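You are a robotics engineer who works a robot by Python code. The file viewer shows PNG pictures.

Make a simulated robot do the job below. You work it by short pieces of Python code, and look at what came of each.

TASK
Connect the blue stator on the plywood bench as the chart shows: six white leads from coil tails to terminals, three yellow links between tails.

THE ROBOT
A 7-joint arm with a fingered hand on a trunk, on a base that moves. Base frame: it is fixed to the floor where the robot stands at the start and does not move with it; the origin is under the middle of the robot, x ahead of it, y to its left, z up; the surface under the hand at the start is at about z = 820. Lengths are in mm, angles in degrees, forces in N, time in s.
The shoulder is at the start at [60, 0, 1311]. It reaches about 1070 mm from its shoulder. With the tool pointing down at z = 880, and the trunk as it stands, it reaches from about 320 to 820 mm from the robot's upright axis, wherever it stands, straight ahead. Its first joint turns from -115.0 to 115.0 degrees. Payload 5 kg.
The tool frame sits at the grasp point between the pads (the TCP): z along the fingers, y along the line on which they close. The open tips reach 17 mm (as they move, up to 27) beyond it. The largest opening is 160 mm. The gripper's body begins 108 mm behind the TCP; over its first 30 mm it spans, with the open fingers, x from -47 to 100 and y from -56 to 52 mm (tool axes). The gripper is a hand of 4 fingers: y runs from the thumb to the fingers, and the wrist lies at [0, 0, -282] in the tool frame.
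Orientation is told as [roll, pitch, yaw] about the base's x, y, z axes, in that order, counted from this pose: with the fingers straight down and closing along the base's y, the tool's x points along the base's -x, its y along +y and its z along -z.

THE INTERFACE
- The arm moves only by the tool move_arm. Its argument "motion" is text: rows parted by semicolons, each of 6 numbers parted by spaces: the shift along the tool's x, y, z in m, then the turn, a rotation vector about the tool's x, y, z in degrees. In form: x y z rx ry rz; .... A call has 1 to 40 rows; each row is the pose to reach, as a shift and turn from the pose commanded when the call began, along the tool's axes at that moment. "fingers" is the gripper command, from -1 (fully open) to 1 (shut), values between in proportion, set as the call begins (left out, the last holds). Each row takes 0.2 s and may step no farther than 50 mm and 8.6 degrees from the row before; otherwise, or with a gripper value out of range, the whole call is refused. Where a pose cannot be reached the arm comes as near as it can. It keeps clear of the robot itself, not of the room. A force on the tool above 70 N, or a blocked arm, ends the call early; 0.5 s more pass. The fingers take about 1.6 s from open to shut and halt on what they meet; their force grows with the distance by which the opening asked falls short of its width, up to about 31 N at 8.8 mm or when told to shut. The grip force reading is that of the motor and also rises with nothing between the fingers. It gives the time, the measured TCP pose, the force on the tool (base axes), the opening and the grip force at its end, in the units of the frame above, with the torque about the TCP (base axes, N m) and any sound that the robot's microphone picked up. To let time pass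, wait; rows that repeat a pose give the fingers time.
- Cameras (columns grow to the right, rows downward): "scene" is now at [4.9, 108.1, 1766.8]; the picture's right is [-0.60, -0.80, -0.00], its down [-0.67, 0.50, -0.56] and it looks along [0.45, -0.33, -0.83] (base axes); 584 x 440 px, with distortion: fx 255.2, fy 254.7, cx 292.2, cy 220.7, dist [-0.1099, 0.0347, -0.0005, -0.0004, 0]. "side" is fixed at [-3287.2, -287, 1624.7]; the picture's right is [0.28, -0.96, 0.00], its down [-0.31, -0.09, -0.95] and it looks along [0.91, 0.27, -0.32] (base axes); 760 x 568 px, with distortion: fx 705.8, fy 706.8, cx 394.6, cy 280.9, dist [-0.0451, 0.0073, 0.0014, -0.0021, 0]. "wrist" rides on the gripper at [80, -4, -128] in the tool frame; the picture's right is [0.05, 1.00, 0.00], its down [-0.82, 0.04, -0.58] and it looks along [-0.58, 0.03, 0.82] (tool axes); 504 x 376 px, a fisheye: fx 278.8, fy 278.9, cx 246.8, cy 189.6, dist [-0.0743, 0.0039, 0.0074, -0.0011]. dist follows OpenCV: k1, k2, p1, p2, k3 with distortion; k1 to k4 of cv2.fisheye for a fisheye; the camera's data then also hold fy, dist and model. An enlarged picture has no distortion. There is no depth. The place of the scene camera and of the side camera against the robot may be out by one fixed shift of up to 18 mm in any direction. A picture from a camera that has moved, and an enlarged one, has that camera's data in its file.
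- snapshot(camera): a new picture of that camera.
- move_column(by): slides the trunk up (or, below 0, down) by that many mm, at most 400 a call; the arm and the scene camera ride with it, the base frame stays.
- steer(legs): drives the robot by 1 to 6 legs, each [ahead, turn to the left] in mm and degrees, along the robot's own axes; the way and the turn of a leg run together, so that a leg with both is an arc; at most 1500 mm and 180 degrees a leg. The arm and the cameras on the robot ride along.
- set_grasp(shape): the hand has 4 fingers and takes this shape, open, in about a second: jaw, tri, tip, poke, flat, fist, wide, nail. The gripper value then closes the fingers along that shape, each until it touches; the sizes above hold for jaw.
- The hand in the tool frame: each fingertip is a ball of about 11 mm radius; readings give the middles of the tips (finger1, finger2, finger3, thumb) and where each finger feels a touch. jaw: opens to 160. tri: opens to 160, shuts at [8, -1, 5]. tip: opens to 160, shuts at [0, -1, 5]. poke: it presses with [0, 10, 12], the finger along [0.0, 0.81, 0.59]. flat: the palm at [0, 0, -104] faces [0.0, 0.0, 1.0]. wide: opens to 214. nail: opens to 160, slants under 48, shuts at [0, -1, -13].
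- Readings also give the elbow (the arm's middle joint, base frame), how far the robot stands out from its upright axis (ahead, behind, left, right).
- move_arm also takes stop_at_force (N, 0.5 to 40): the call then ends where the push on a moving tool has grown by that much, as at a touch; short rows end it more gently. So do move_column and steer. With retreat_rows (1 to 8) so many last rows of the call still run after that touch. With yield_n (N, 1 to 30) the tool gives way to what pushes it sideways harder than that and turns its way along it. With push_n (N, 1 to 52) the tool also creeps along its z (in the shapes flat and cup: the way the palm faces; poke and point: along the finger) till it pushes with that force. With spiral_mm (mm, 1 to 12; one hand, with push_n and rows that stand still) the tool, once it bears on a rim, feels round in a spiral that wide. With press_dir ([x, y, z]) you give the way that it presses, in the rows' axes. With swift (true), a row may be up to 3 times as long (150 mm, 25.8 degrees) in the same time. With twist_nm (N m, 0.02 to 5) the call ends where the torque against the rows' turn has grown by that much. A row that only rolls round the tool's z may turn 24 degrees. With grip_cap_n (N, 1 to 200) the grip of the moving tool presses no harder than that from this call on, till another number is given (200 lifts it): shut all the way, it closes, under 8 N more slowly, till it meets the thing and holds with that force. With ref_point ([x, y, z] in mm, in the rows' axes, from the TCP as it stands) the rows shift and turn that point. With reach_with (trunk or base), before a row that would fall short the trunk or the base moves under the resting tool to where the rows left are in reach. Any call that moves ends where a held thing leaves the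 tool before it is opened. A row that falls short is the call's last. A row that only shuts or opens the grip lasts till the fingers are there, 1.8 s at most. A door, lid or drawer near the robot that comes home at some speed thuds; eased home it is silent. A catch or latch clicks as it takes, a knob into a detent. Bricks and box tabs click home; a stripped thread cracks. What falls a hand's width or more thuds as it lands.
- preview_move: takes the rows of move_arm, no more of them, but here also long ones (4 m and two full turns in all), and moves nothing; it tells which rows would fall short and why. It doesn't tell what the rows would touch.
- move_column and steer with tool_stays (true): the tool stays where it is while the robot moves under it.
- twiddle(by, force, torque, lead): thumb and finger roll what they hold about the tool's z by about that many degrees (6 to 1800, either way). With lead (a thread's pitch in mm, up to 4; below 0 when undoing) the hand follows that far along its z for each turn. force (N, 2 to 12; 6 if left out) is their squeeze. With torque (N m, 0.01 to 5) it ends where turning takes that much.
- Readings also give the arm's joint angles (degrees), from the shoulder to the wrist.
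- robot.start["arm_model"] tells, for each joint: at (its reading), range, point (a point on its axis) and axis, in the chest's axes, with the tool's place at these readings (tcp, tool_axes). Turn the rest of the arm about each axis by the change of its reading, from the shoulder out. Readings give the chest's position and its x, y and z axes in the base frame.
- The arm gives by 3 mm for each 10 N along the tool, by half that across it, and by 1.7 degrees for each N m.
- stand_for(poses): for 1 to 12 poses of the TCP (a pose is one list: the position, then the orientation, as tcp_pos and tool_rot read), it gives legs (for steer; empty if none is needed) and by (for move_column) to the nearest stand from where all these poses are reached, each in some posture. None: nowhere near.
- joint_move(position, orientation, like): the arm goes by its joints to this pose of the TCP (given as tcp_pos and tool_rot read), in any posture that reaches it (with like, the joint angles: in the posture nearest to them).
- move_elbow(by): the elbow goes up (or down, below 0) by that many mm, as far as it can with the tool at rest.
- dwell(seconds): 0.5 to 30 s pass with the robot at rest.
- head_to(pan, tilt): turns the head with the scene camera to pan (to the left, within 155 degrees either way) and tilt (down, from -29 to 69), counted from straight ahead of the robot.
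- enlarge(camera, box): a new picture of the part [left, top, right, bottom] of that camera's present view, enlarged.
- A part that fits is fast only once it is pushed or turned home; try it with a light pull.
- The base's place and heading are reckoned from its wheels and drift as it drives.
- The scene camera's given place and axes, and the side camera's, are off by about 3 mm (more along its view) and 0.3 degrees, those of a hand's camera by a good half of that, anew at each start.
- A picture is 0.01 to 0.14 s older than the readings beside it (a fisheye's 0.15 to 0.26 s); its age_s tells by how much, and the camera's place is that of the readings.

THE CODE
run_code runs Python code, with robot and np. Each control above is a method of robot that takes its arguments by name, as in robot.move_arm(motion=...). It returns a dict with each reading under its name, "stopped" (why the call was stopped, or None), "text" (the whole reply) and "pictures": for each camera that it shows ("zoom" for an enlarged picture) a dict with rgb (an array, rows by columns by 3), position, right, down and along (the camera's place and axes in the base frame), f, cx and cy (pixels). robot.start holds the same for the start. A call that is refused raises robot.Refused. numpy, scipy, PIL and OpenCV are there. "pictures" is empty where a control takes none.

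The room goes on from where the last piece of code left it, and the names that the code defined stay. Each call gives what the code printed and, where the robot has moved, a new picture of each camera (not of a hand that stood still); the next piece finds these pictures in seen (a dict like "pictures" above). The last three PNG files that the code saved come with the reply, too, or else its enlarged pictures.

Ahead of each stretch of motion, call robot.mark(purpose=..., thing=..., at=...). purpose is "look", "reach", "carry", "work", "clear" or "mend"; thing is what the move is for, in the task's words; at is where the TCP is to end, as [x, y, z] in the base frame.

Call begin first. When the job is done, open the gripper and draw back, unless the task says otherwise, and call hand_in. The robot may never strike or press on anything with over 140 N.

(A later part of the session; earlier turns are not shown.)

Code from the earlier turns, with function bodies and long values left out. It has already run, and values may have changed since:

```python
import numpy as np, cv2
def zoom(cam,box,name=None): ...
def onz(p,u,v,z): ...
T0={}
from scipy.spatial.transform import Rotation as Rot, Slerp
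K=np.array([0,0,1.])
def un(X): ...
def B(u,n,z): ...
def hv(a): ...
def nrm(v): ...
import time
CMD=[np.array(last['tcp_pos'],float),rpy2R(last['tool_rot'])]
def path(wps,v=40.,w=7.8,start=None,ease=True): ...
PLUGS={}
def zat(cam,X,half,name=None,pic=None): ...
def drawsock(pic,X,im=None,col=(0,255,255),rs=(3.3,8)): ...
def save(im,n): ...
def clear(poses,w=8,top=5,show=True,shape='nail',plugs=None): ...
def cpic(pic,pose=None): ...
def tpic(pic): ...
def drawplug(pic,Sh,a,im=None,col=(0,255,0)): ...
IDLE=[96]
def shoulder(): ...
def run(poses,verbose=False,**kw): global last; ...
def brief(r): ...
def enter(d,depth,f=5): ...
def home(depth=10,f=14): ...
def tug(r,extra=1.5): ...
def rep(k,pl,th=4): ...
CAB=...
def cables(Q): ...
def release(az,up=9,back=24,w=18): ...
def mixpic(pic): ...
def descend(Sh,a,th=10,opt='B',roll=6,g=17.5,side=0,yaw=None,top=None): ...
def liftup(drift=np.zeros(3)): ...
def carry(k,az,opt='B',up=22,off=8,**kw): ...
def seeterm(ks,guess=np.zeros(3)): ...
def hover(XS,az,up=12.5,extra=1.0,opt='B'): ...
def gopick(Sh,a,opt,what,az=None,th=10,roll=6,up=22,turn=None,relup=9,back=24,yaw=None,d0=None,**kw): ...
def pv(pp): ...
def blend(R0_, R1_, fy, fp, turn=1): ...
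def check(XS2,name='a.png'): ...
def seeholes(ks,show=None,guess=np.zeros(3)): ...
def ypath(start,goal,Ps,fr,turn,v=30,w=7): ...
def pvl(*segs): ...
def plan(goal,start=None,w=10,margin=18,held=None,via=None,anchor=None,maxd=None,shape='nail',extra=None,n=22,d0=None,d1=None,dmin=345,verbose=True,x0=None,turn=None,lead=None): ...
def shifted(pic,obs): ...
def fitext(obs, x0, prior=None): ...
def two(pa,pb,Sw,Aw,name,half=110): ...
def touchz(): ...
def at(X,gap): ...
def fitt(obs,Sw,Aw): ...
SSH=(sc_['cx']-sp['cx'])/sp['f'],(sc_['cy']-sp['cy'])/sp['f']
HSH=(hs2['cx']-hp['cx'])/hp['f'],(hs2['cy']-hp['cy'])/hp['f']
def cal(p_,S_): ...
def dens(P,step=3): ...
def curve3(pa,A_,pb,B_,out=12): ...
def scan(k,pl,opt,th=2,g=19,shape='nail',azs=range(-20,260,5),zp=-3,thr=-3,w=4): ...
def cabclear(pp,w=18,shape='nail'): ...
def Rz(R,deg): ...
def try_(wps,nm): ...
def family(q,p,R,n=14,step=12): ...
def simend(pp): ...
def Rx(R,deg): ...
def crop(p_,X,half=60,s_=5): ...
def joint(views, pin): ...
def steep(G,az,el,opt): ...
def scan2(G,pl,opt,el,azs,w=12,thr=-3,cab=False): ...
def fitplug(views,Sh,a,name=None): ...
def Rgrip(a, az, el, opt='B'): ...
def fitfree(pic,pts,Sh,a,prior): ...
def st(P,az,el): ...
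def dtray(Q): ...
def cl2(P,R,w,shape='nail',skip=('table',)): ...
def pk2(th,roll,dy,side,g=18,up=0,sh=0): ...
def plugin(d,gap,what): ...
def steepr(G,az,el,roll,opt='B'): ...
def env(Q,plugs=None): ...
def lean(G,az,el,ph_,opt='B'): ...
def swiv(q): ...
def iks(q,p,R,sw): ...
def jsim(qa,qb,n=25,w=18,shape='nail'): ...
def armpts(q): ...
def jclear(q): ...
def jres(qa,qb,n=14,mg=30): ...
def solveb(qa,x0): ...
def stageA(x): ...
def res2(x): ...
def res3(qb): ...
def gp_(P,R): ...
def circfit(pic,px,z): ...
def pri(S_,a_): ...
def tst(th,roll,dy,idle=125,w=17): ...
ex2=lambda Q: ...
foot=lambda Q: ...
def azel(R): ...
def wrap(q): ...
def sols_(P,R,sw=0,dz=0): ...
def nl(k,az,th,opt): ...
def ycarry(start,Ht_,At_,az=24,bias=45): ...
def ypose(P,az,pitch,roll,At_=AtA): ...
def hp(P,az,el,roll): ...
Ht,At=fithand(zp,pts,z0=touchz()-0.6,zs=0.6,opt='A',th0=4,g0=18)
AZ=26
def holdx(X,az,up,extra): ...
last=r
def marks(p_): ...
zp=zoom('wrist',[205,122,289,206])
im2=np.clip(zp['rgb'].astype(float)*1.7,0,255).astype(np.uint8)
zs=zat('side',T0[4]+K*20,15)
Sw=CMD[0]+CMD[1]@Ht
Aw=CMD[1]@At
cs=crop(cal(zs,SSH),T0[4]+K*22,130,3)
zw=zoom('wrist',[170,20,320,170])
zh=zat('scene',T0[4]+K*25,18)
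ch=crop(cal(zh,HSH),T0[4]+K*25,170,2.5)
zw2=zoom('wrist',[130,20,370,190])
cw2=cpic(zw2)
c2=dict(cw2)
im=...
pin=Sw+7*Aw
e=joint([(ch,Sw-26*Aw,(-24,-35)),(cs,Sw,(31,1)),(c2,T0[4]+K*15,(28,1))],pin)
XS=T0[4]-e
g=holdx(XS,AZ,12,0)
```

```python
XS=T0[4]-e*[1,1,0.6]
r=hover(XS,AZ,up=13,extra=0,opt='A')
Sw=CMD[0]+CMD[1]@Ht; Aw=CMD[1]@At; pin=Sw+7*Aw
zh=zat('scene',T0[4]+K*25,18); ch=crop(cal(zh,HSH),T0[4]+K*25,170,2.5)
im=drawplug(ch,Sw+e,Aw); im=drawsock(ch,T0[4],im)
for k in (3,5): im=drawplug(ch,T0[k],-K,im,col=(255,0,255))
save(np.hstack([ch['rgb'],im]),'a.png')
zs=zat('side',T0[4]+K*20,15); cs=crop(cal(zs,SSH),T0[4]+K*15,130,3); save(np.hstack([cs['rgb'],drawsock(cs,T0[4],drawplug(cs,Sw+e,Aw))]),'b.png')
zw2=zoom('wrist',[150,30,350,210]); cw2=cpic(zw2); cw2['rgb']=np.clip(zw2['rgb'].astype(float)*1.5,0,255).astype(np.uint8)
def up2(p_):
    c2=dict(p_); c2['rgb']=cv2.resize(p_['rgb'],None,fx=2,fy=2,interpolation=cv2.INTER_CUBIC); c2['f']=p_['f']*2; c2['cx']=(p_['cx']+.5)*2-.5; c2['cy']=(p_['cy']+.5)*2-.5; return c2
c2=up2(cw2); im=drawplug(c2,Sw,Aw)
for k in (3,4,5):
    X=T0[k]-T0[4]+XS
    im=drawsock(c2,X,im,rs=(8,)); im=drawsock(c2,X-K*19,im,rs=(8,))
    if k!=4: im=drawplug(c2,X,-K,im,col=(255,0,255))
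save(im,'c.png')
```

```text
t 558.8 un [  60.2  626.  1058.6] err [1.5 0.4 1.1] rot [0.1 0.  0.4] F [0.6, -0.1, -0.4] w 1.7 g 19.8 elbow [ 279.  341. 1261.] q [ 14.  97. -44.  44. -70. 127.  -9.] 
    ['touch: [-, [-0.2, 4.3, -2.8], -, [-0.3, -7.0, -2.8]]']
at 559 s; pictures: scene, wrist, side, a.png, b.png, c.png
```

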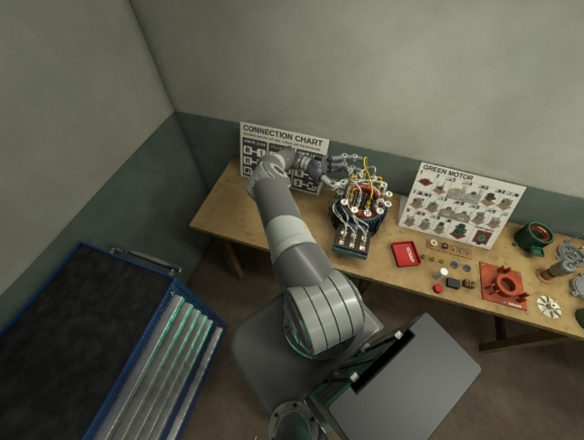

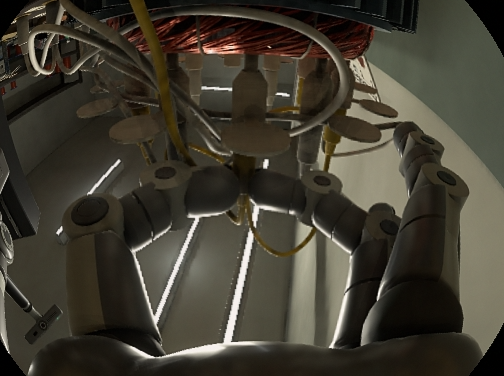

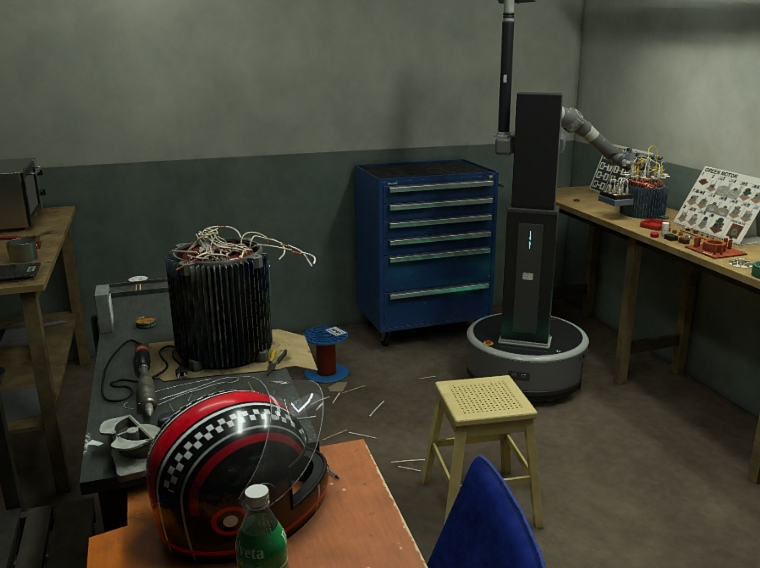

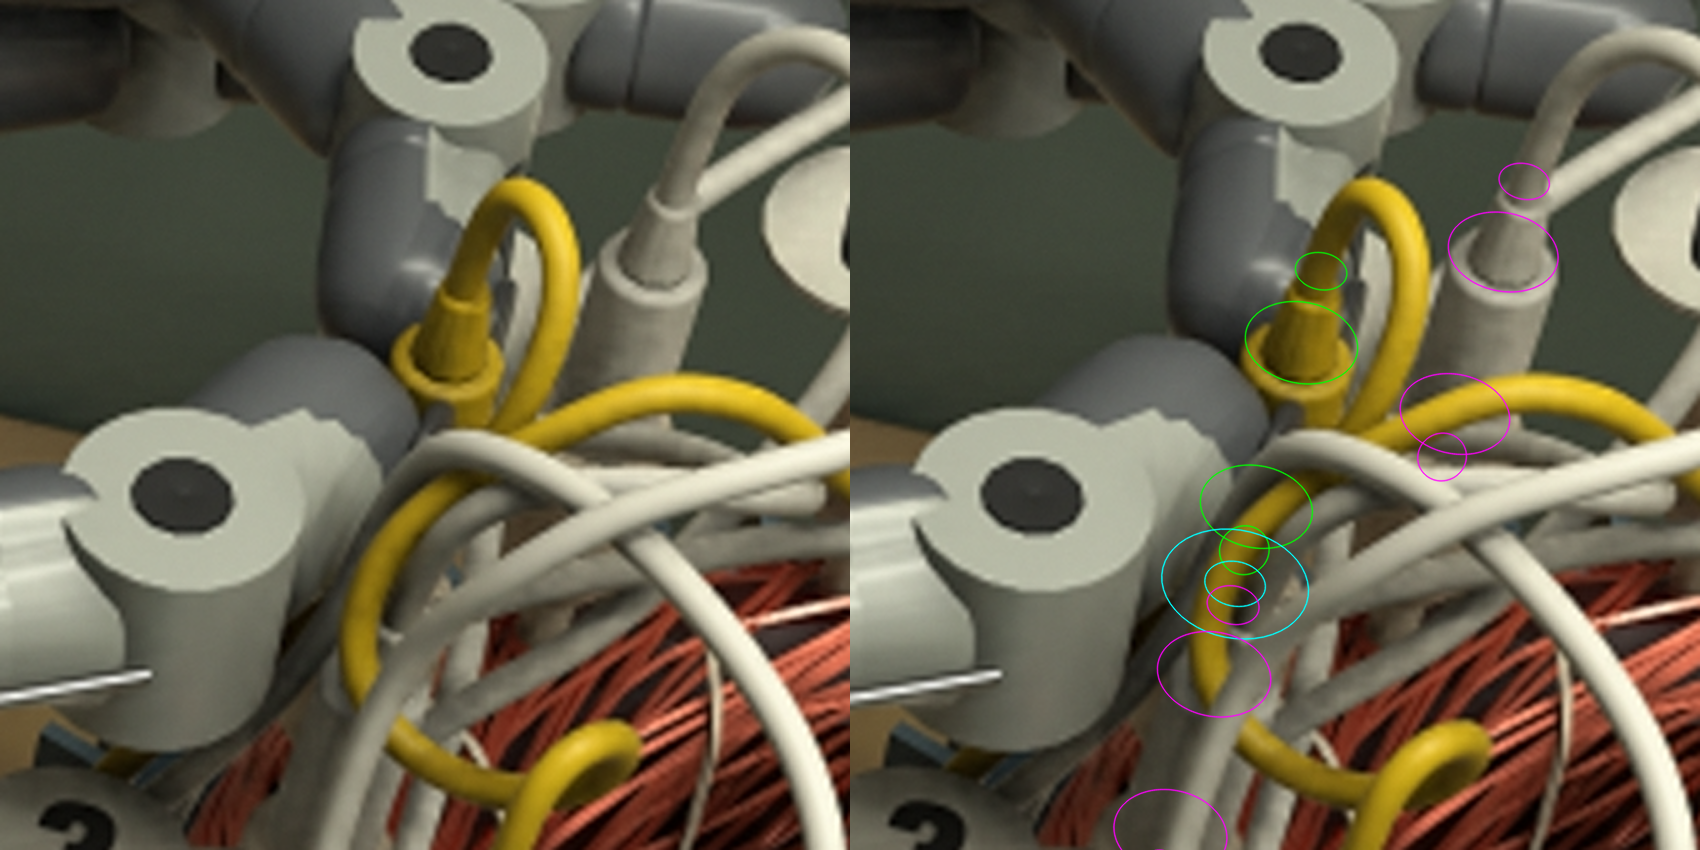

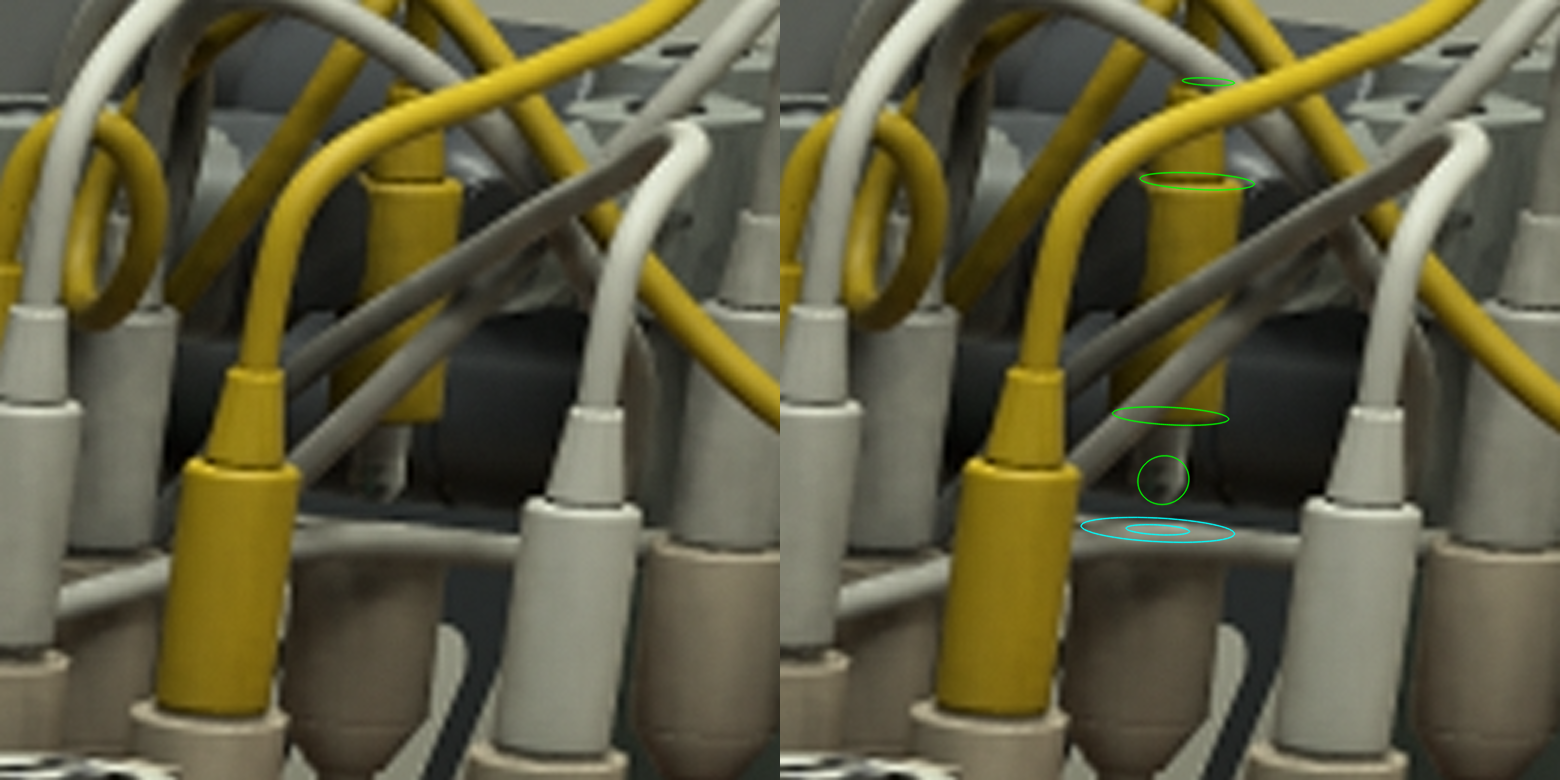

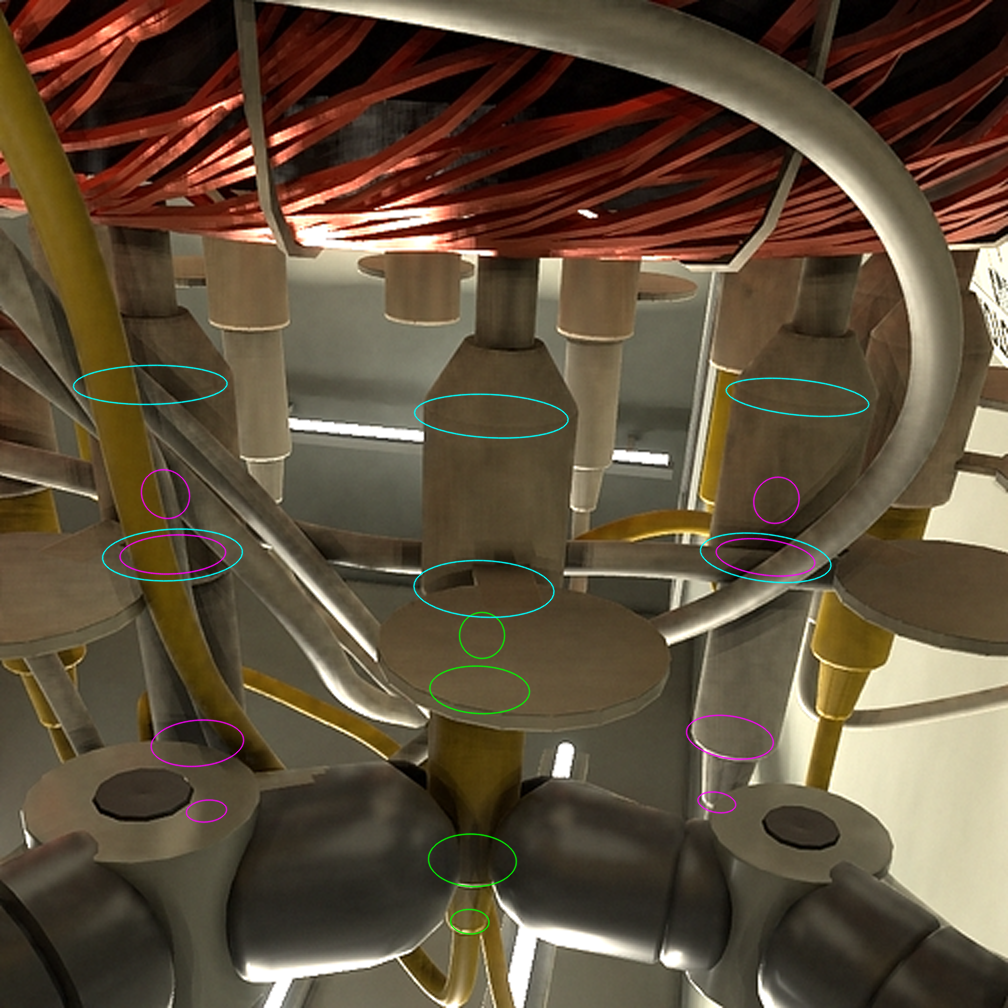

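```python
e2=joint([(ch,Sw,(-4+19,3-2)),(cs,Sw,(4,-1)),(c2,XS,(-8,-3))],pin)
d=-e2*[1,1,0]; gap=(pin-XS)[2]+0.5; print(un(d),gap)
def enter2(d,depth,pitch,az,f=5):
    p0,Rc=CMD[0].copy(),CMD[1]; pn=Ht+7*At; P0=p0+Rc@pn
    hs=[0.2,0.7]+list(np.arange(2.0,depth+1.2,1.3)); pp=[]
    for i,h in enumerate(hs):
        s=min(1,(i+1)/2); R=Rot.from_rotvec(hv(az-90)*np.radians(pitch*s)).as_matrix()@Rc
        pp.append((P0+d*s-K*h-R@pn,R))
    print(azel(pp[-1][1]))
    return pp
pp=enter2(d,gap+4.5,2,AZ); print(pv(pp))
```

```text
pin is off by [-1.6 -0.8  0.6] res [-0.1  0.5 -0.  -0.2  0.3  0.2]
[ 1.6  0.8 -0. ] 6.499999999999773
zaz   26 el   0 yaz  296 yel   1
every row is in reach
at 559 s; pictures: scene, wrist, side
```

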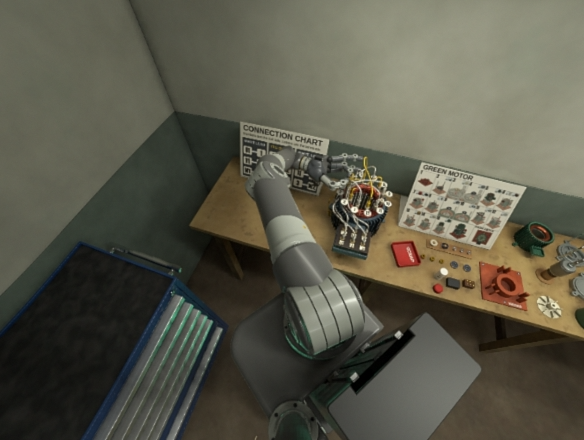

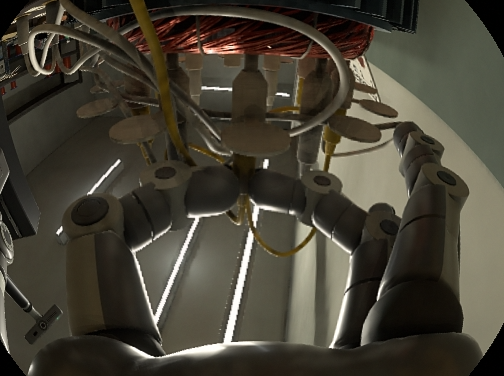

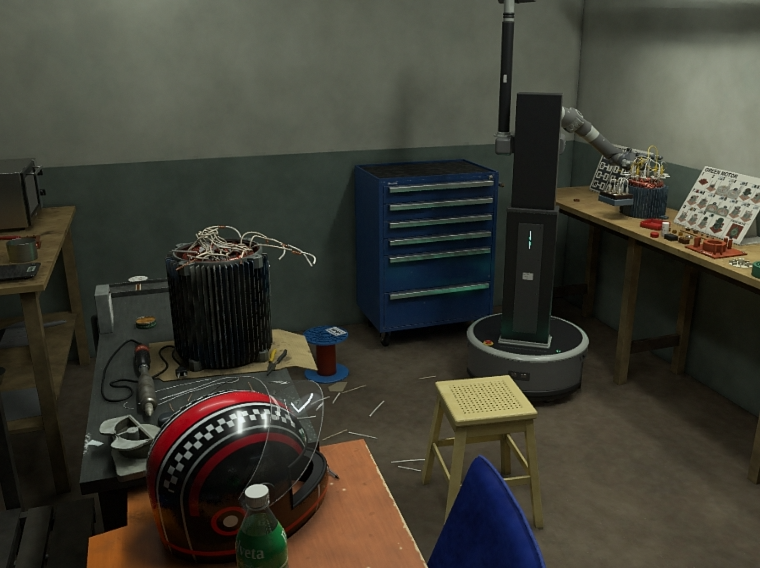

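```python
robot.mark(purpose='work',thing='yellow link plug into tail 4',at=[float(x) for x in CMD[0]+d-K*(gap+7)])
z0=CMD[0][2]; r=run(pp,stop_at_force=5); time.sleep(0.3); went=z0-CMD[0][2]; print('pin in by about %.1f'%(went-gap+2.7))
ok=False
if went-gap+2.7<2.2 and r['stopped']: print('NOT IN')
else:
    r2=home(round(gap+7-went+6.3,1),f=14); ok='snap' in r2['text'] or 'snap' in r['text']
    if ok: r2=tug(r2)
time.sleep(0.3); print(ok)
zs=zat('side',T0[4]+K*20,15,'b.png'); zh=zat('scene',B(80,600,980),50,'a.png')
```

```text
t 561.2 un [  59.   626.9 1051. ] err [-0.6  0.6 -0. ] rot [0.2 0.1 0.2] F [-0.8, -1.2, -1.9] w 1.9 g 19.7 elbow [ 277.  344. 1262.] q [ 14.  96. -43.  44. -69. 126.  -8.] STOP stopped in row 9: the force on the tool changed by as much as was aske
    ['touch: [-, [3.0, 3.9, -4.2], -, [2.1, -5.6, -3.6]]']
pin in by about 2.7
t 564.2 un [  59.8  625.9 1045.3] err [ 0.3 -0.4 -0. ] rot [-0.1  0.3  0.3] F [-2.6, 1.2, 0.2] w 1.6 g 20.4 elbow [ 275.  344. 1255.] q [ 15.  97. -44.  42. -69. 127.  -8.] STOP stopped in row 12: the force on the tool changed by as much as was ask
    ['touch: [-, [1.3, 3.9, -4.0], -, [3.5, -7.3, -4.7]]', 'heard: snap']
went [ 0.   0.  -5.7]
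t 565.0 un [  59.8  625.8 1045.6] err [ 0.2 -0.5 -1.3] rot [-0.   0.3  0.3] F [0.2, 0.7, -6.7] w 1.6 g 19.7 elbow [ 275.  343. 1258.] q [ 14.  97. -44.  43. -69. 126.  -8.] 
    ['mean force: [-1.12, 0.07, -6.11]', 'touch: [-, [2.3, 4.2, -4.0], -, [2.9, -7.6, -4.3]]']
True
at 565 s; pictures: scene, wrist, side, b.png, a.png
```

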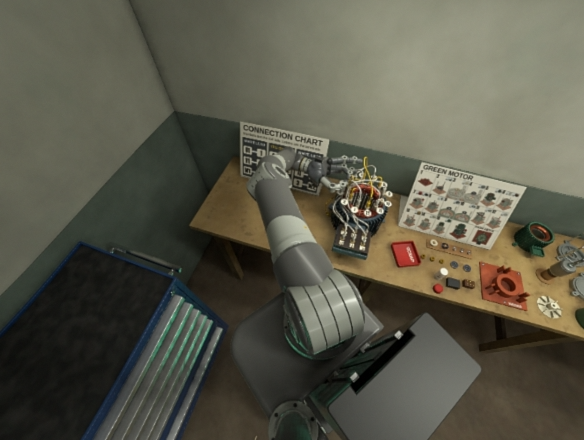

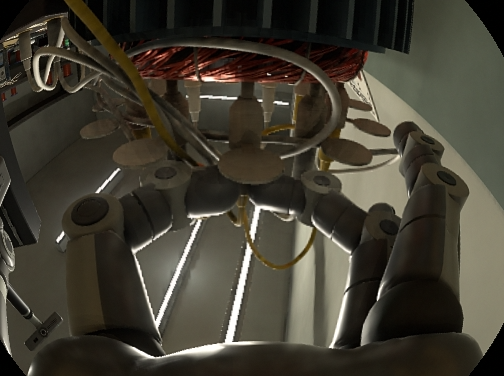

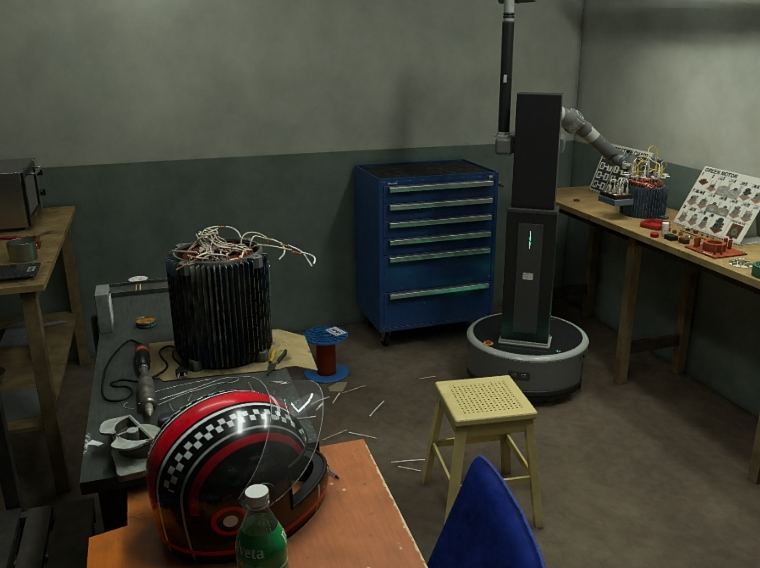

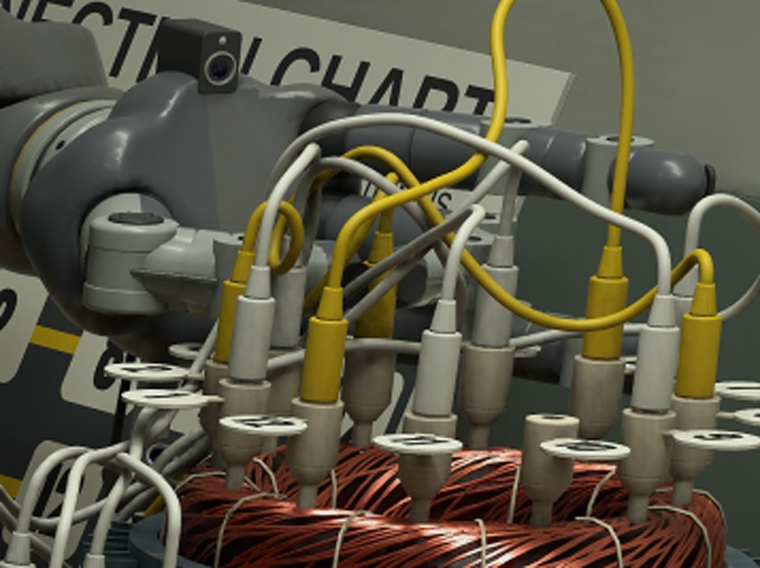

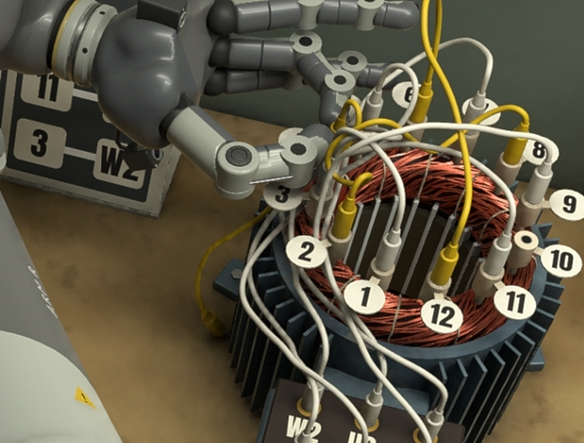

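```python
PLUGS[4]=T0[4] if not isinstance(list(PLUGS.values())[0],(bool,int)) else True
print({k:(un(v).round() if hasattr(v,'__len__') else v) for k,v in PLUGS.items()})
zh=zat('scene',B(135,575,880),24,'a.png'); zs=zat('side',B(135,575,880),26,'b.png')
```

```text
{'U2': 1, 7: 1, 'V2': 1, 11: 1, 'W2': 1, 3: 1, 'V1': 1, 5: 1, 2: 1, 8: 1, 12: 1, 6: 1, 'U1': 1, 1: 1, 'W1': 1, 9: 1, 4: True}
at 565 s; pictures: a.png, b.png
```

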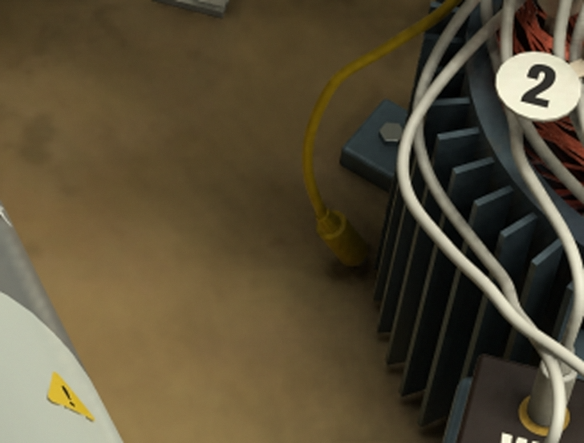

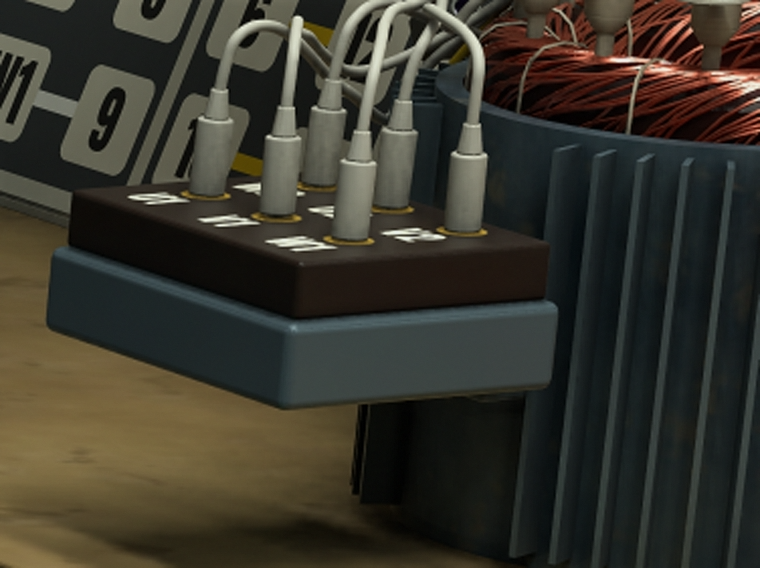

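```python
X0=onz(cal(zh,HSH),342,240,845); print(un(X0))
zf=zat('scene',X0,14); cf=crop(cal(zf,HSH),X0,90,5); cf['rgb']=np.clip(cf['rgb'].astype(float)*2.0,0,255).astype(np.uint8); save(cf['rgb'],'a.png')
```

```text
[118.4 588.3 845. ]
at 565 s; pictures: a.png
```

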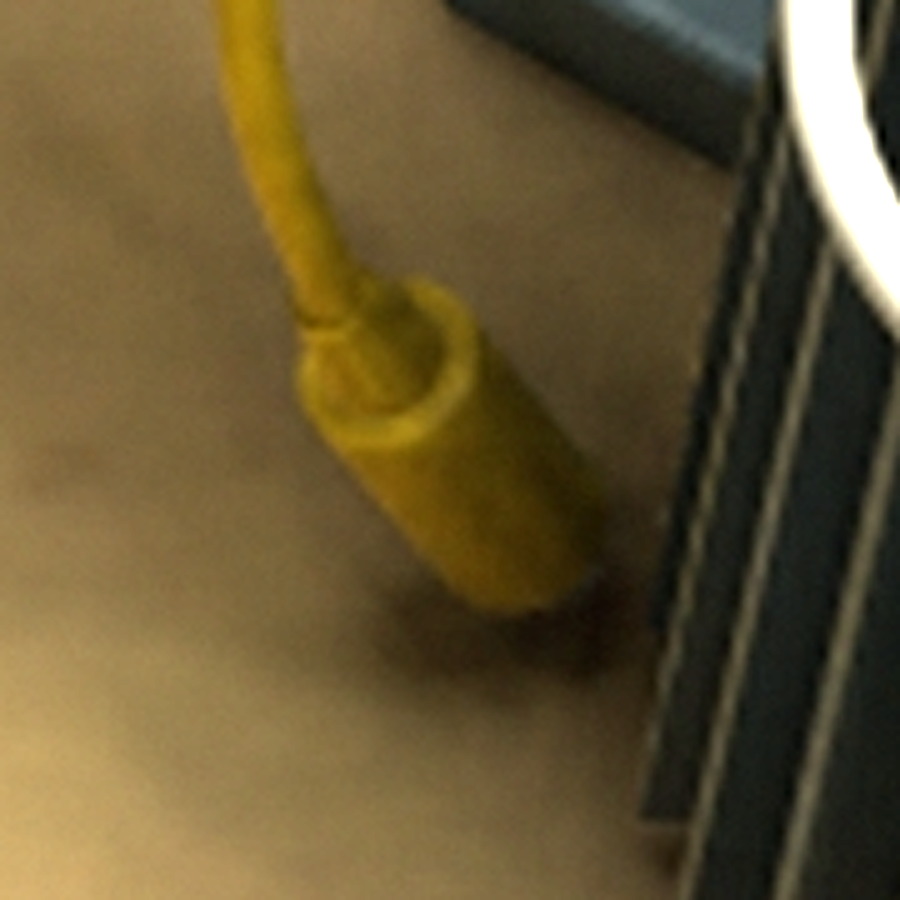

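```python
pts={'rear':[(300,385),(330,432),(385,449),(445,424),(478,365),(465,310),(420,279)],'front':[(455,590),(510,616),(565,596),(603,530),(597,490)],'cone':[(300,318),(330,330),(368,300)]}
S1,a1=fitfree(cf,pts,B(110,592,830),nrm(B(-0.4,0,-0.9)),lambda S_,a_:[((S_+7*a_)[2]-822.6)/0.5])
save(drawplug(cf,S1,a1),'a.png')
G1=S1-20*a1; print(un(G1),np.hypot(*(un(G1)[:2]-[-4.6,611.5])),np.degrees(np.arccos(-a1[2])))
```

```text
shoulder [114.4 595.9 828.6] axis [-36.   26.1 -89.6] rms 2.2
[121.6 590.6 846.5] 127.87880743568822 26.397118186349974
at 565 s; pictures: a.png
```

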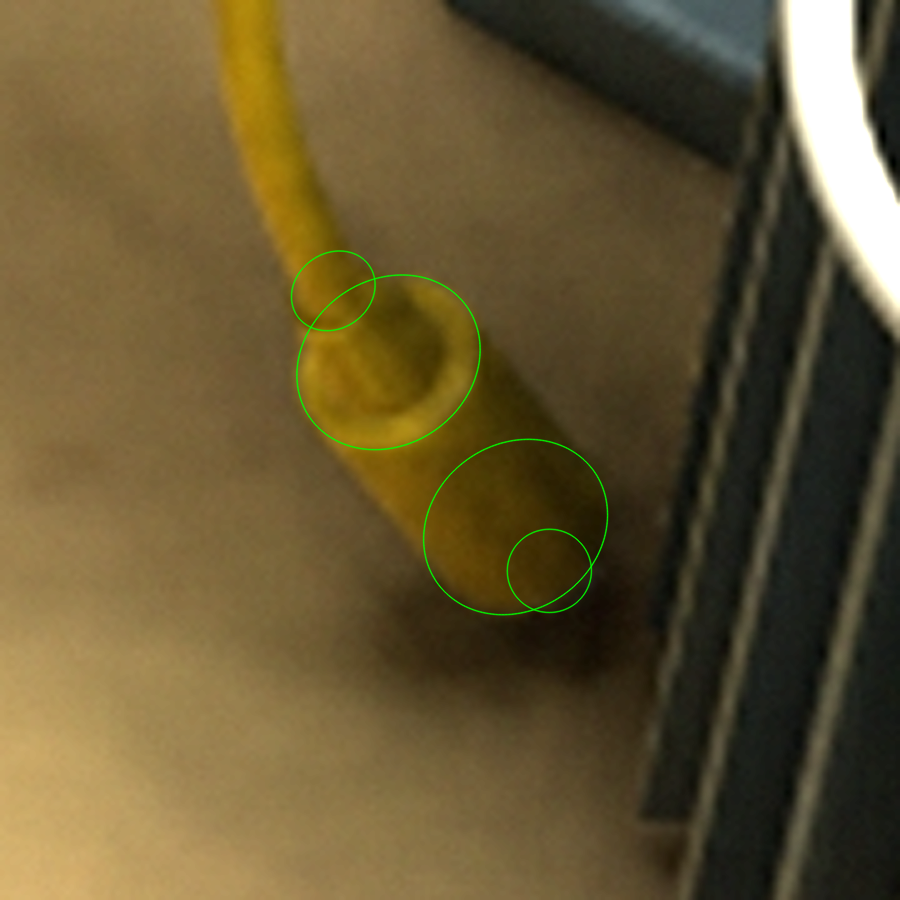

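```python
GT=np.array([-0.2,0.3,4.2])
def gpose(G,a,az,tilt,opt): R=Rgrip(a,az,tilt,opt); return (G-R@GT,R)
for opt in 'AB':
  for tilt in (45,55,65):
    for az in (10,20,30,40,50,60):
        g=gpose(G1,a1,az,tilt,opt); IDLE[0]=125
        wr=g[0]-282*g[1][:,2]
        print(opt,tilt,az,azel(g[1]),'d %.0f'%np.linalg.norm(un(wr)-shoulder()),end=' '); clear([g],w=12,shape='tip',top=4)
```

```text
A 45 10 zaz   26 el  29 yaz  283 yel  23 d 761 clear: stator-idle -7@0, table-cam 4@0, chart-cam 32@0, coil-idle 40@0
A 45 20 zaz   33 el  26 yaz  293 yel  20 d 747 clear: table-cam -6@0, stator-f2 -0@0, chart-idle 31@0, coil-idle 57@0
A 45 30 zaz   41 el  23 yaz  303 yel  17 d 730 clear: table-cam -16@0, stator-f2 2@0, chart-idle 23@0, coil-idle 76@0
A 45 40 zaz   48 el  21 yaz  313 yel  13 d 710 clear: table-cam -24@0, stator-f2 5@0, chart-idle 10@0, board-th 90@0
A 45 50 zaz   55 el  20 yaz  322 yel   9 d 687 clear: table-cam -30@0, chart-idle -3@0, stator-th 4@0, board-th 82@0
A 45 60 zaz   63 el  19 yaz  331 yel   5 d 662 clear: table-cam -33@0, stator-th 1@0, chart-idle 3@0, board-th 72@0
A 55 10 zaz   32 el  38 yaz  283 yel  23 d 715 clear: stator-idle -13@0, table-th 7@0, coil-idle 38@0, chart-idle 45@0
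A 55 20 zaz   38 el  35 yaz  293 yel  20 d 703 clear: stator-f2 -0@0, table-th 8@0, chart-idle 36@0, coil-idle 53@0
A 55 30 zaz   44 el  33 yaz  303 yel  17 d 688 clear: stator-f2 2@0, table-th 9@0, chart-idle 24@0, coil-idle 70@0
A 55 40 zaz   51 el  31 yaz  313 yel  13 d 671 clear: stator-f2 5@0, table-cam 5@0, chart-idle 10@0, board-th 86@0
A 55 50 zaz   57 el  30 yaz  322 yel   9 d 651 clear: chart-idle -1@0, table-cam 1@0, stator-th 4@0, board-th 77@0
A 55 60 zaz   64 el  29 yaz  331 yel   5 d 630 clear: table-cam -2@0, stator-th 1@0, chart-idle 7@0, board-th 66@0
A 65 10 zaz   39 el  46 yaz  283 yel  23 d 668 clear: stator-idle -19@0, table-th 7@0, coil-idle 34@0, chart-idle 53@0
A 65 20 zaz   44 el  44 yaz  293 yel  20 d 659 clear: stator-f2 -0@0, table-th 8@0, chart-idle 40@0, coil-idle 47@0
A 65 30 zaz   49 el  42 yaz  303 yel  17 d 648 clear: stator-f2 3@0, table-th 9@0, chart-idle 26@0, coil-idle 62@0
A 65 40 zaz   54 el  41 yaz  313 yel  13 d 634 clear: stator-f2 5@0, chart-idle 9@0, table-th 10@0, coil-idle 77@0
A 65 50 zaz   60 el  40 yaz  322 yel   9 d 619 clear: chart-idle 2@0, stator-th 4@0, table-th 11@0, board-th 70@0
A 65 60 zaz   65 el  39 yaz  331 yel   5 d 602 clear: stator-th 1@0, chart-idle 10@0, table-th 13@0, board-th 59@0
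B 45 10 zaz   26 el  29 yaz  103 yel -23 d 760 clear: table-idle -31@0, stator-th -3@0, chart-wrist 68@0, coil-th 88@0
B 45 20 zaz   33 el  26 yaz  113 yel -20 d 747 clear: table-idle -30@0, stator-th -0@0, chart-th 67@0, labels-cam 94@0
B 45 30 zaz   41 el  23 yaz  123 yel -17 d 730 clear: table-idle -31@0, stator-th 3@0, chart-th 65@0, board-idle 73@0
B 45 40 zaz   48 el  21 yaz  133 yel -13 d 710 clear: table-idle -30@0, stator-f2 6@0, board-idle 53@0, chart-th 67@0
B 45 50 zaz   55 el  20 yaz  142 yel  -9 d 687 clear: table-idle -25@0, stator-f2 3@0, board-idle 32@0, chart-th 72@0
B 45 60 zaz   63 el  19 yaz  151 yel  -5 d 662 clear: table-idle -17@0, stator-f2 0@0, board-idle 15@0, plugW2-idle 65@0
B 55 10 zaz   32 el  38 yaz  103 yel -23 d 715 clear: table-idle -30@0, stator-th -3@0, labels-cam 70@0, chart-th 79@0
B 55 20 zaz   38 el  35 yaz  113 yel -20 d 703 clear: table-idle -29@0, stator-th -1@0, labels-cam 71@0, chart-th 74@0
B 55 30 zaz   44 el  33 yaz  123 yel -17 d 688 clear: table-idle -29@0, stator-th 3@0, board-idle 68@0, chart-th 71@0
B 55 40 zaz   51 el  31 yaz  133 yel -13 d 671 clear: table-idle -28@0, stator-f2 6@0, board-idle 48@0, chart-th 72@0
B 55 50 zaz   57 el  30 yaz  142 yel  -9 d 651 clear: table-idle -20@0, stator-f2 3@0, board-idle 28@0, labels-cam 73@0
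B 55 60 zaz   64 el  29 yaz  151 yel  -5 d 630 clear: table-idle -12@0, stator-f2 1@0, board-idle 11@0, plugW2-idle 61@0
B 65 10 zaz   39 el  46 yaz  103 yel -23 d 668 clear: table-idle -30@0, stator-th -4@0, labels-cam 53@0, coil-th 70@0
B 65 20 zaz   44 el  44 yaz  113 yel -20 d 659 clear: table-idle -29@0, stator-th -1@0, labels-cam 50@0, coil-cam 69@0
B 65 30 zaz   49 el  42 yaz  123 yel -17 d 648 clear: table-idle -28@0, stator-th 3@0, labels-cam 48@0, board-idle 62@0
B 65 40 zaz   54 el  41 yaz  133 yel -13 d 634 clear: table-idle -22@0, stator-th 6@0, board-idle 43@0, labels-cam 47@0
B 65 50 zaz   60 el  40 yaz  142 yel  -9 d 619 clear: table-idle -15@0, stator-f2 3@0, board-idle 24@0, labels-cam 47@0
B 65 60 zaz   65 el  39 yaz  151 yel  -5 d 602 clear: table-idle -6@0, stator-f2 1@0, board-idle 8@0, labels-cam 47@0
at 565 s; pictures: none, as the robot has not moved
```

```python
IDLE[0]=96
for tilt in (50,55,60,70):
    for az in (150,170,185,195,200,205,210,220,235):
        g=gpose(T0[10]+K*20,-K,az,tilt,'A'); wr=g[0]-282*g[1][:,2]
        print(tilt,az,'d %.0f'%np.linalg.norm(un(wr)-shoulder()),cabclear([g],11,'tip'),end=' '); clear([g],w=11,shape='tip',top=4)
g=gpose(T0[10]+K*20,-K,200,55,'A'); print(sols_(*g)); g=gpose(G1,a1,35,57,'A'); print(sols_(*g)); print(last['joint angles'])
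```

```text
50 150 d 446 -16id clear: plug11-f2 -6@0, tails-idle -4@0, plug1-idle -2@0, labels-idle -0@0
50 170 d 502 -15f2 clear: plug11-f2 -14@0, plug1-idle -9@0, labels-idle -7@0, tails-f2 9@0
50 185 d 550 -7f2 clear: plug11-f2 -6@0, labels-idle -1@0, plug9-th 5@0, tails-f2 9@0
50 195 d 581 -1f2 clear: plug11-f2 -2@0, plug9-th 2@0, tails-f2 9@0, labels-idle 14@0
50 200 d 597 1f2 clear: plug9-th 0@0, plug11-f2 0@0, tails-f2 9@0, labels-f2 17@0
50 205 d 612 -1th clear: plug9-th -2@0, plug11-f2 3@0, tails-f2 9@0, labels-f2 16@0
50 210 d 627 -4th clear: plug9-th -4@0, plug11-f2 4@0, tails-f2 9@0, labels-f2 16@0
50 220 d 655 -9th clear: plug9-th -8@0, plug11-f2 8@0, tails-f2 9@0, labels-f2 14@0
50 235 d 692 -19th clear: plug9-th -16@0, tails-f2 9@0, plug11-f2 12@0, labels-f2 12@0
55 150 d 456 -17id clear: plug11-f2 -5@0, tails-idle -2@0, plug1-idle -1@0, labels-idle 0@0
55 170 d 506 -15f2 clear: plug11-f2 -14@0, plug1-idle -11@0, labels-idle -5@0, tails-f2 9@0
55 185 d 548 -8f2 clear: plug11-f2 -6@0, labels-idle 1@0, plug9-th 5@0, tails-f2 9@0
55 195 d 576 -2f2 clear: plug11-f2 -2@0, plug9-th 2@0, tails-f2 9@0, plug12-idle 15@0
55 200 d 590 0f2 clear: plug9-th -0@0, plug11-f2 -0@0, tails-f2 9@0, labels-f2 17@0
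55 205 d 604 -2th clear: plug9-th -2@0, plug11-f2 2@0, tails-f2 9@0, labels-f2 16@0
55 210 d 617 -5th clear: plug9-th -4@0, plug11-f2 4@0, tails-f2 9@0, labels-f2 15@0
55 220 d 643 -10th clear: plug9-th -8@0, plug11-f2 8@0, tails-f2 9@0, labels-f2 14@0
55 235 d 676 -19th clear: plug9-th -15@0, tails-f2 9@0, plug11-f2 12@0, labels-f2 12@0
60 150 d 468 -15id clear: plug11-f2 -3@0, tails-idle -0@0, plug1-idle 1@0, labels-idle 1@0
60 170 d 511 -15f2 clear: plug11-f2 -13@0, plug1-idle -12@0, labels-idle -3@0, tails-f2 9@0
60 185 d 547 -10f2 clear: plug11-f2 -7@0, labels-idle 4@0, plug9-th 5@0, tails-f2 9@0
60 195 d 572 -3f2 clear: plug11-f2 -3@0, plug9-th 1@0, tails-f2 9@0, plug12-idle 14@0
60 200 d 585 -1f2 clear: plug9-th -1@0, plug11-f2 -1@0, tails-f2 9@0, labels-f2 17@0
60 205 d 597 -3th clear: plug9-th -3@0, plug11-f2 1@0, tails-f2 9@0, labels-f2 16@0
60 210 d 609 -6th clear: plug9-th -4@0, plug11-f2 4@0, tails-f2 9@0, labels-f2 15@0
60 220 d 631 -12th clear: plug9-th -9@0, plug11-f2 8@0, tails-f2 9@0, labels-f2 14@0
60 235 d 661 -18th clear: plug9-th -14@0, tails-f2 9@0, plug11-f2 12@0, labels-f2 12@0
70 150 d 498 -12id clear: plug2-idle -1@0, plug11-f2 0@0, plug1-idle 3@0, tails-idle 4@0
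70 170 d 526 -16f2 clear: plug11-f2 -11@0, plug1-idle -11@0, labels-idle 2@0, tails-f2 9@0
70 185 d 551 -12f2 clear: plug11-f2 -9@0, plug9-th 4@0, plug1-idle 7@0, plug12-idle 8@0
70 195 d 568 -6f2 clear: plug11-f2 -4@0, plug9-th 0@0, tails-f2 9@0, plug12-idle 12@0
70 200 d 576 -3th clear: plug11-f2 -2@0, plug9-th -2@0, tails-f2 9@0, labels-f2 17@0
70 205 d 585 -6th clear: plug9-th -3@0, plug11-f2 0@0, tails-f2 9@0, labels-f2 16@0
70 210 d 593 -8th clear: plug9-th -6@0, plug11-f2 3@0, tails-f2 9@0, labels-f2 15@0
70 220 d 609 -15th clear: plug9-th -12@0, plug11-f2 7@0, tails-f2 9@0, labels-f2 14@0
70 235 d 630 -15th clear: plug9-th -11@0, tails-f2 9@0, labels-f2 12@0, plug11-f2 12@0
[[84, 48, 0, 94, 25, 65, 119], [84, 48, 0, 94, -120, -65, -26]]
[[24, 82, 0, 74, -82, 78, 61], [24, 82, 0, 74, 142, -78, -75]]
[14.4, 97.1, -43.7, 43.0, -69.2, 126.4, -7.9]
at 565 s; pictures: none, as the robot has not moved
```

```python
IDLE[0]=96
for tilt in (55,62,70,80):
    for az in (255,265,275,285,295,305):
        g=gpose(T0[10]+K*20,-K,az,tilt,'A'); wr=g[0]-282*g[1][:,2]
        print(tilt,az,'d %.0f'%np.linalg.norm(un(wr)-shoulder()),cabclear([g],11,'tip'),end=' '); clear([g],w=11,shape='tip',top=4)
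for az in (275,290):
    g=gpose(T0[10]+K*20,-K,az,62,'A'); print(sols_(*g))
print([ (j['range']) for j in robot.start['arm_model']['joints']] if 'joints' in robot.start['arm_model'] else robot.start['arm_model'])
```

```text
55 255 d 711 -9th clear: plug9-th -4@0, plug8-th 6@0, tails-f2 9@0, labels-f2 11@0
55 265 d 723 -11th clear: plug9-th 3@0, plug8-th 8@0, tails-f2 9@0, labels-f2 10@0
55 275 d 732 -12th clear: plug9-th 8@0, tails-f2 9@0, labels-f2 10@0, plug8-th 14@0
55 285 d 737 -13th clear: tails-f2 9@0, labels-f2 10@0, plug9-th 13@0, plug11-th 21@0
55 295 d 738 -13th clear: tails-f2 9@0, labels-f2 10@0, plug9-th 18@0, plug11-th 18@0
55 305 d 735 -12th clear: tails-f2 9@0, labels-f2 10@0, plug11-th 15@0, plug9-th 22@0
62 255 d 684 -10th clear: plug9-th -2@0, tails-f2 9@0, plug8-th 9@0, labels-f2 10@0
62 265 d 695 -9th clear: plug9-th 4@0, tails-f2 9@0, labels-f2 10@0, plug8-th 13@0
62 275 d 702 -9th clear: tails-f2 9@0, plug9-th 9@0, labels-f2 10@0, plug8-th 18@0
62 285 d 706 -9th clear: tails-f2 9@0, labels-f2 10@0, plug9-th 14@0, plug11-th 21@0
62 295 d 707 -9th clear: tails-f2 9@0, labels-f2 10@0, plug11-th 18@0, plug9-th 19@0
62 305 d 705 -9th clear: tails-f2 9@0, labels-f2 10@0, plug11-th 15@0, plug9-th 23@0
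70 255 d 653 -12th clear: plug9-th 1@0, tails-f2 9@0, labels-f2 10@0, plug8-th 13@0
70 265 d 660 -12th clear: plug9-th 6@0, tails-f2 9@0, labels-f2 10@0, plug8-th 18@0
70 275 d 666 -12th clear: tails-f2 9@0, labels-f2 10@0, plug9-th 11@0, plug11-f2 23@0
70 285 d 669 -12th clear: tails-f2 9@0, labels-f2 10@0, plug9-th 16@0, plug11-th 21@0
70 295 d 670 -12th clear: tails-f2 9@0, labels-f2 10@0, plug11-th 18@0, plug9-th 20@0
70 305 d 668 -13th clear: tails-f2 9@0, labels-f2 10@0, plug11-th 15@0, plug9-th 23@0
80 255 d 612 -14th clear: plug9-th 4@0, tails-f2 9@0, labels-f2 10@0, plug11-f2 18@0
80 265 d 616 -14th clear: plug9-th 8@0, tails-f2 9@0, labels-f2 10@0, plug11-f2 21@0
80 275 d 619 -14th clear: tails-f2 9@0, labels-f2 10@0, plug9-th 13@0, plug11-f2 23@0
80 285 d 621 -14th clear: tails-f2 9@0, labels-f2 10@0, plug9-th 17@0, plug11-th 21@0
80 295 d 621 -16th clear: tails-f2 9@0, labels-f2 10@0, plug11-th 18@0, plug9-th 20@0
80 305 d 620 -18th clear: tails-f2 9@0, labels-f2 10@0, plug11-th 15@0, plug9-th 23@0
[[71, 61, 0, 64, -24, 99, 71], [71, 61, 0, 64, -143, -99, -48]]
[[68, 61, 0, 63, -30, 101, 61], [68, 61, 0, 63, -148, -101, -57]]
{'at': [62.2, 13.28, -42.01, 108.47, -10.25, 72.93, 141.51], 'range': [[-112.0, 112.0], [-18.0, 155.0], [-147.0, 147.0], [2.0, 147.0], [-164.0, 164.0], [-164.0, 164.0], [-172.0, 172.0]], 'point': [[60.0, 0.1, -99.9], [60.0, 0.1, 0.1], [72.4, -23.5, 113.0], [91.4, -116.1, 369.9], [57.5, -241.2, 345.1], [-16.1, -465.3, 219.4], [-16.1, -465.3, 149.4]], 'axis': [[0.0, -0.0001, -1.0], [0.8846, 0.4664, 0.0], [0.1071, -0.2032, 0.9733], [0.961, -0.2297, -0.1537], [-0.2756, -0.8385, -0.4701], [0.6778, -0.5389, -0.5001], [0.0, -0.0001, -1.0]], 'slides': [False, False, False, False, False, False, False], 'tcp': [-16.1, -465.3, -62.3], 'tool_axes':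 [[-1.0, 0.0, 0.0], [-0.0001, 1.0, -0.0001], [0.0, -0.0001, -1.0]]}
at 565 s; pictures: none, as the robot has not moved
```

```python
CAB['Y4']=np.array([(65,629.5,1062),(60,625,1082),(62,610,1060),(80,603,1030),(100,603,1005),(125,595,975),(145,585,940),(148,578,905),(133,582,872),(128,586,862)],float)
gG=gpose(G1,a1,34,58,'A'); print(azel(gG[1]))
pre=(gG[0]-gG[1][:,2]*85+K*22,gG[1]); print(un(pre[0]))
rel=release(26,up=10,back=26)
R0=CMD[1]
def slerp(Ra,Rb,t): return Slerp([0,1],Rot.from_matrix([Ra,Rb]))(t).as_matrix()
w1=(rel[-1][0]+hv(30)*45+K*10,slerp(R0,pre[1],0.18))
w2=(B(188,612,1015),slerp(R0,pre[1],0.6))
pp=path([w1,w2,pre],v=30,w=5,start=rel[-1])
IDLE[0]=100; off=np.array([0,0,0.])
clear([(p+e,R) for p,R in rel],w=11); clear(pp,w=11); print(cabclear(pp,11)); print(len(rel+pp),pv(rel+pp))
IDLE[0]=125; clear([pre],w=160,shape='tip')
```

```text
zaz   48 el  35 yaz  307 yel  16
[193.  573.9 919.3]
clear: plug4-th 2@0, plug3-th 3@0, labels-th 8@0, plug5-f2 8@0, tails-th 10@0
clear: chart-idle 8@4, labels-f2 29@0, plug4-f2 29@0, plug3-th 36@0, tails-f2 41@0
6th 31th 49th 63f2 73f2 70th 62th 51th 45f2 40f2 39f2
17 every row is in reach
clear: chart-idle 30@0, table-th 60@0, stator-f2 80@0, labels-idle 92@0, coil-f2 108@0
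at 565 s; pictures: scene, wrist, side
```

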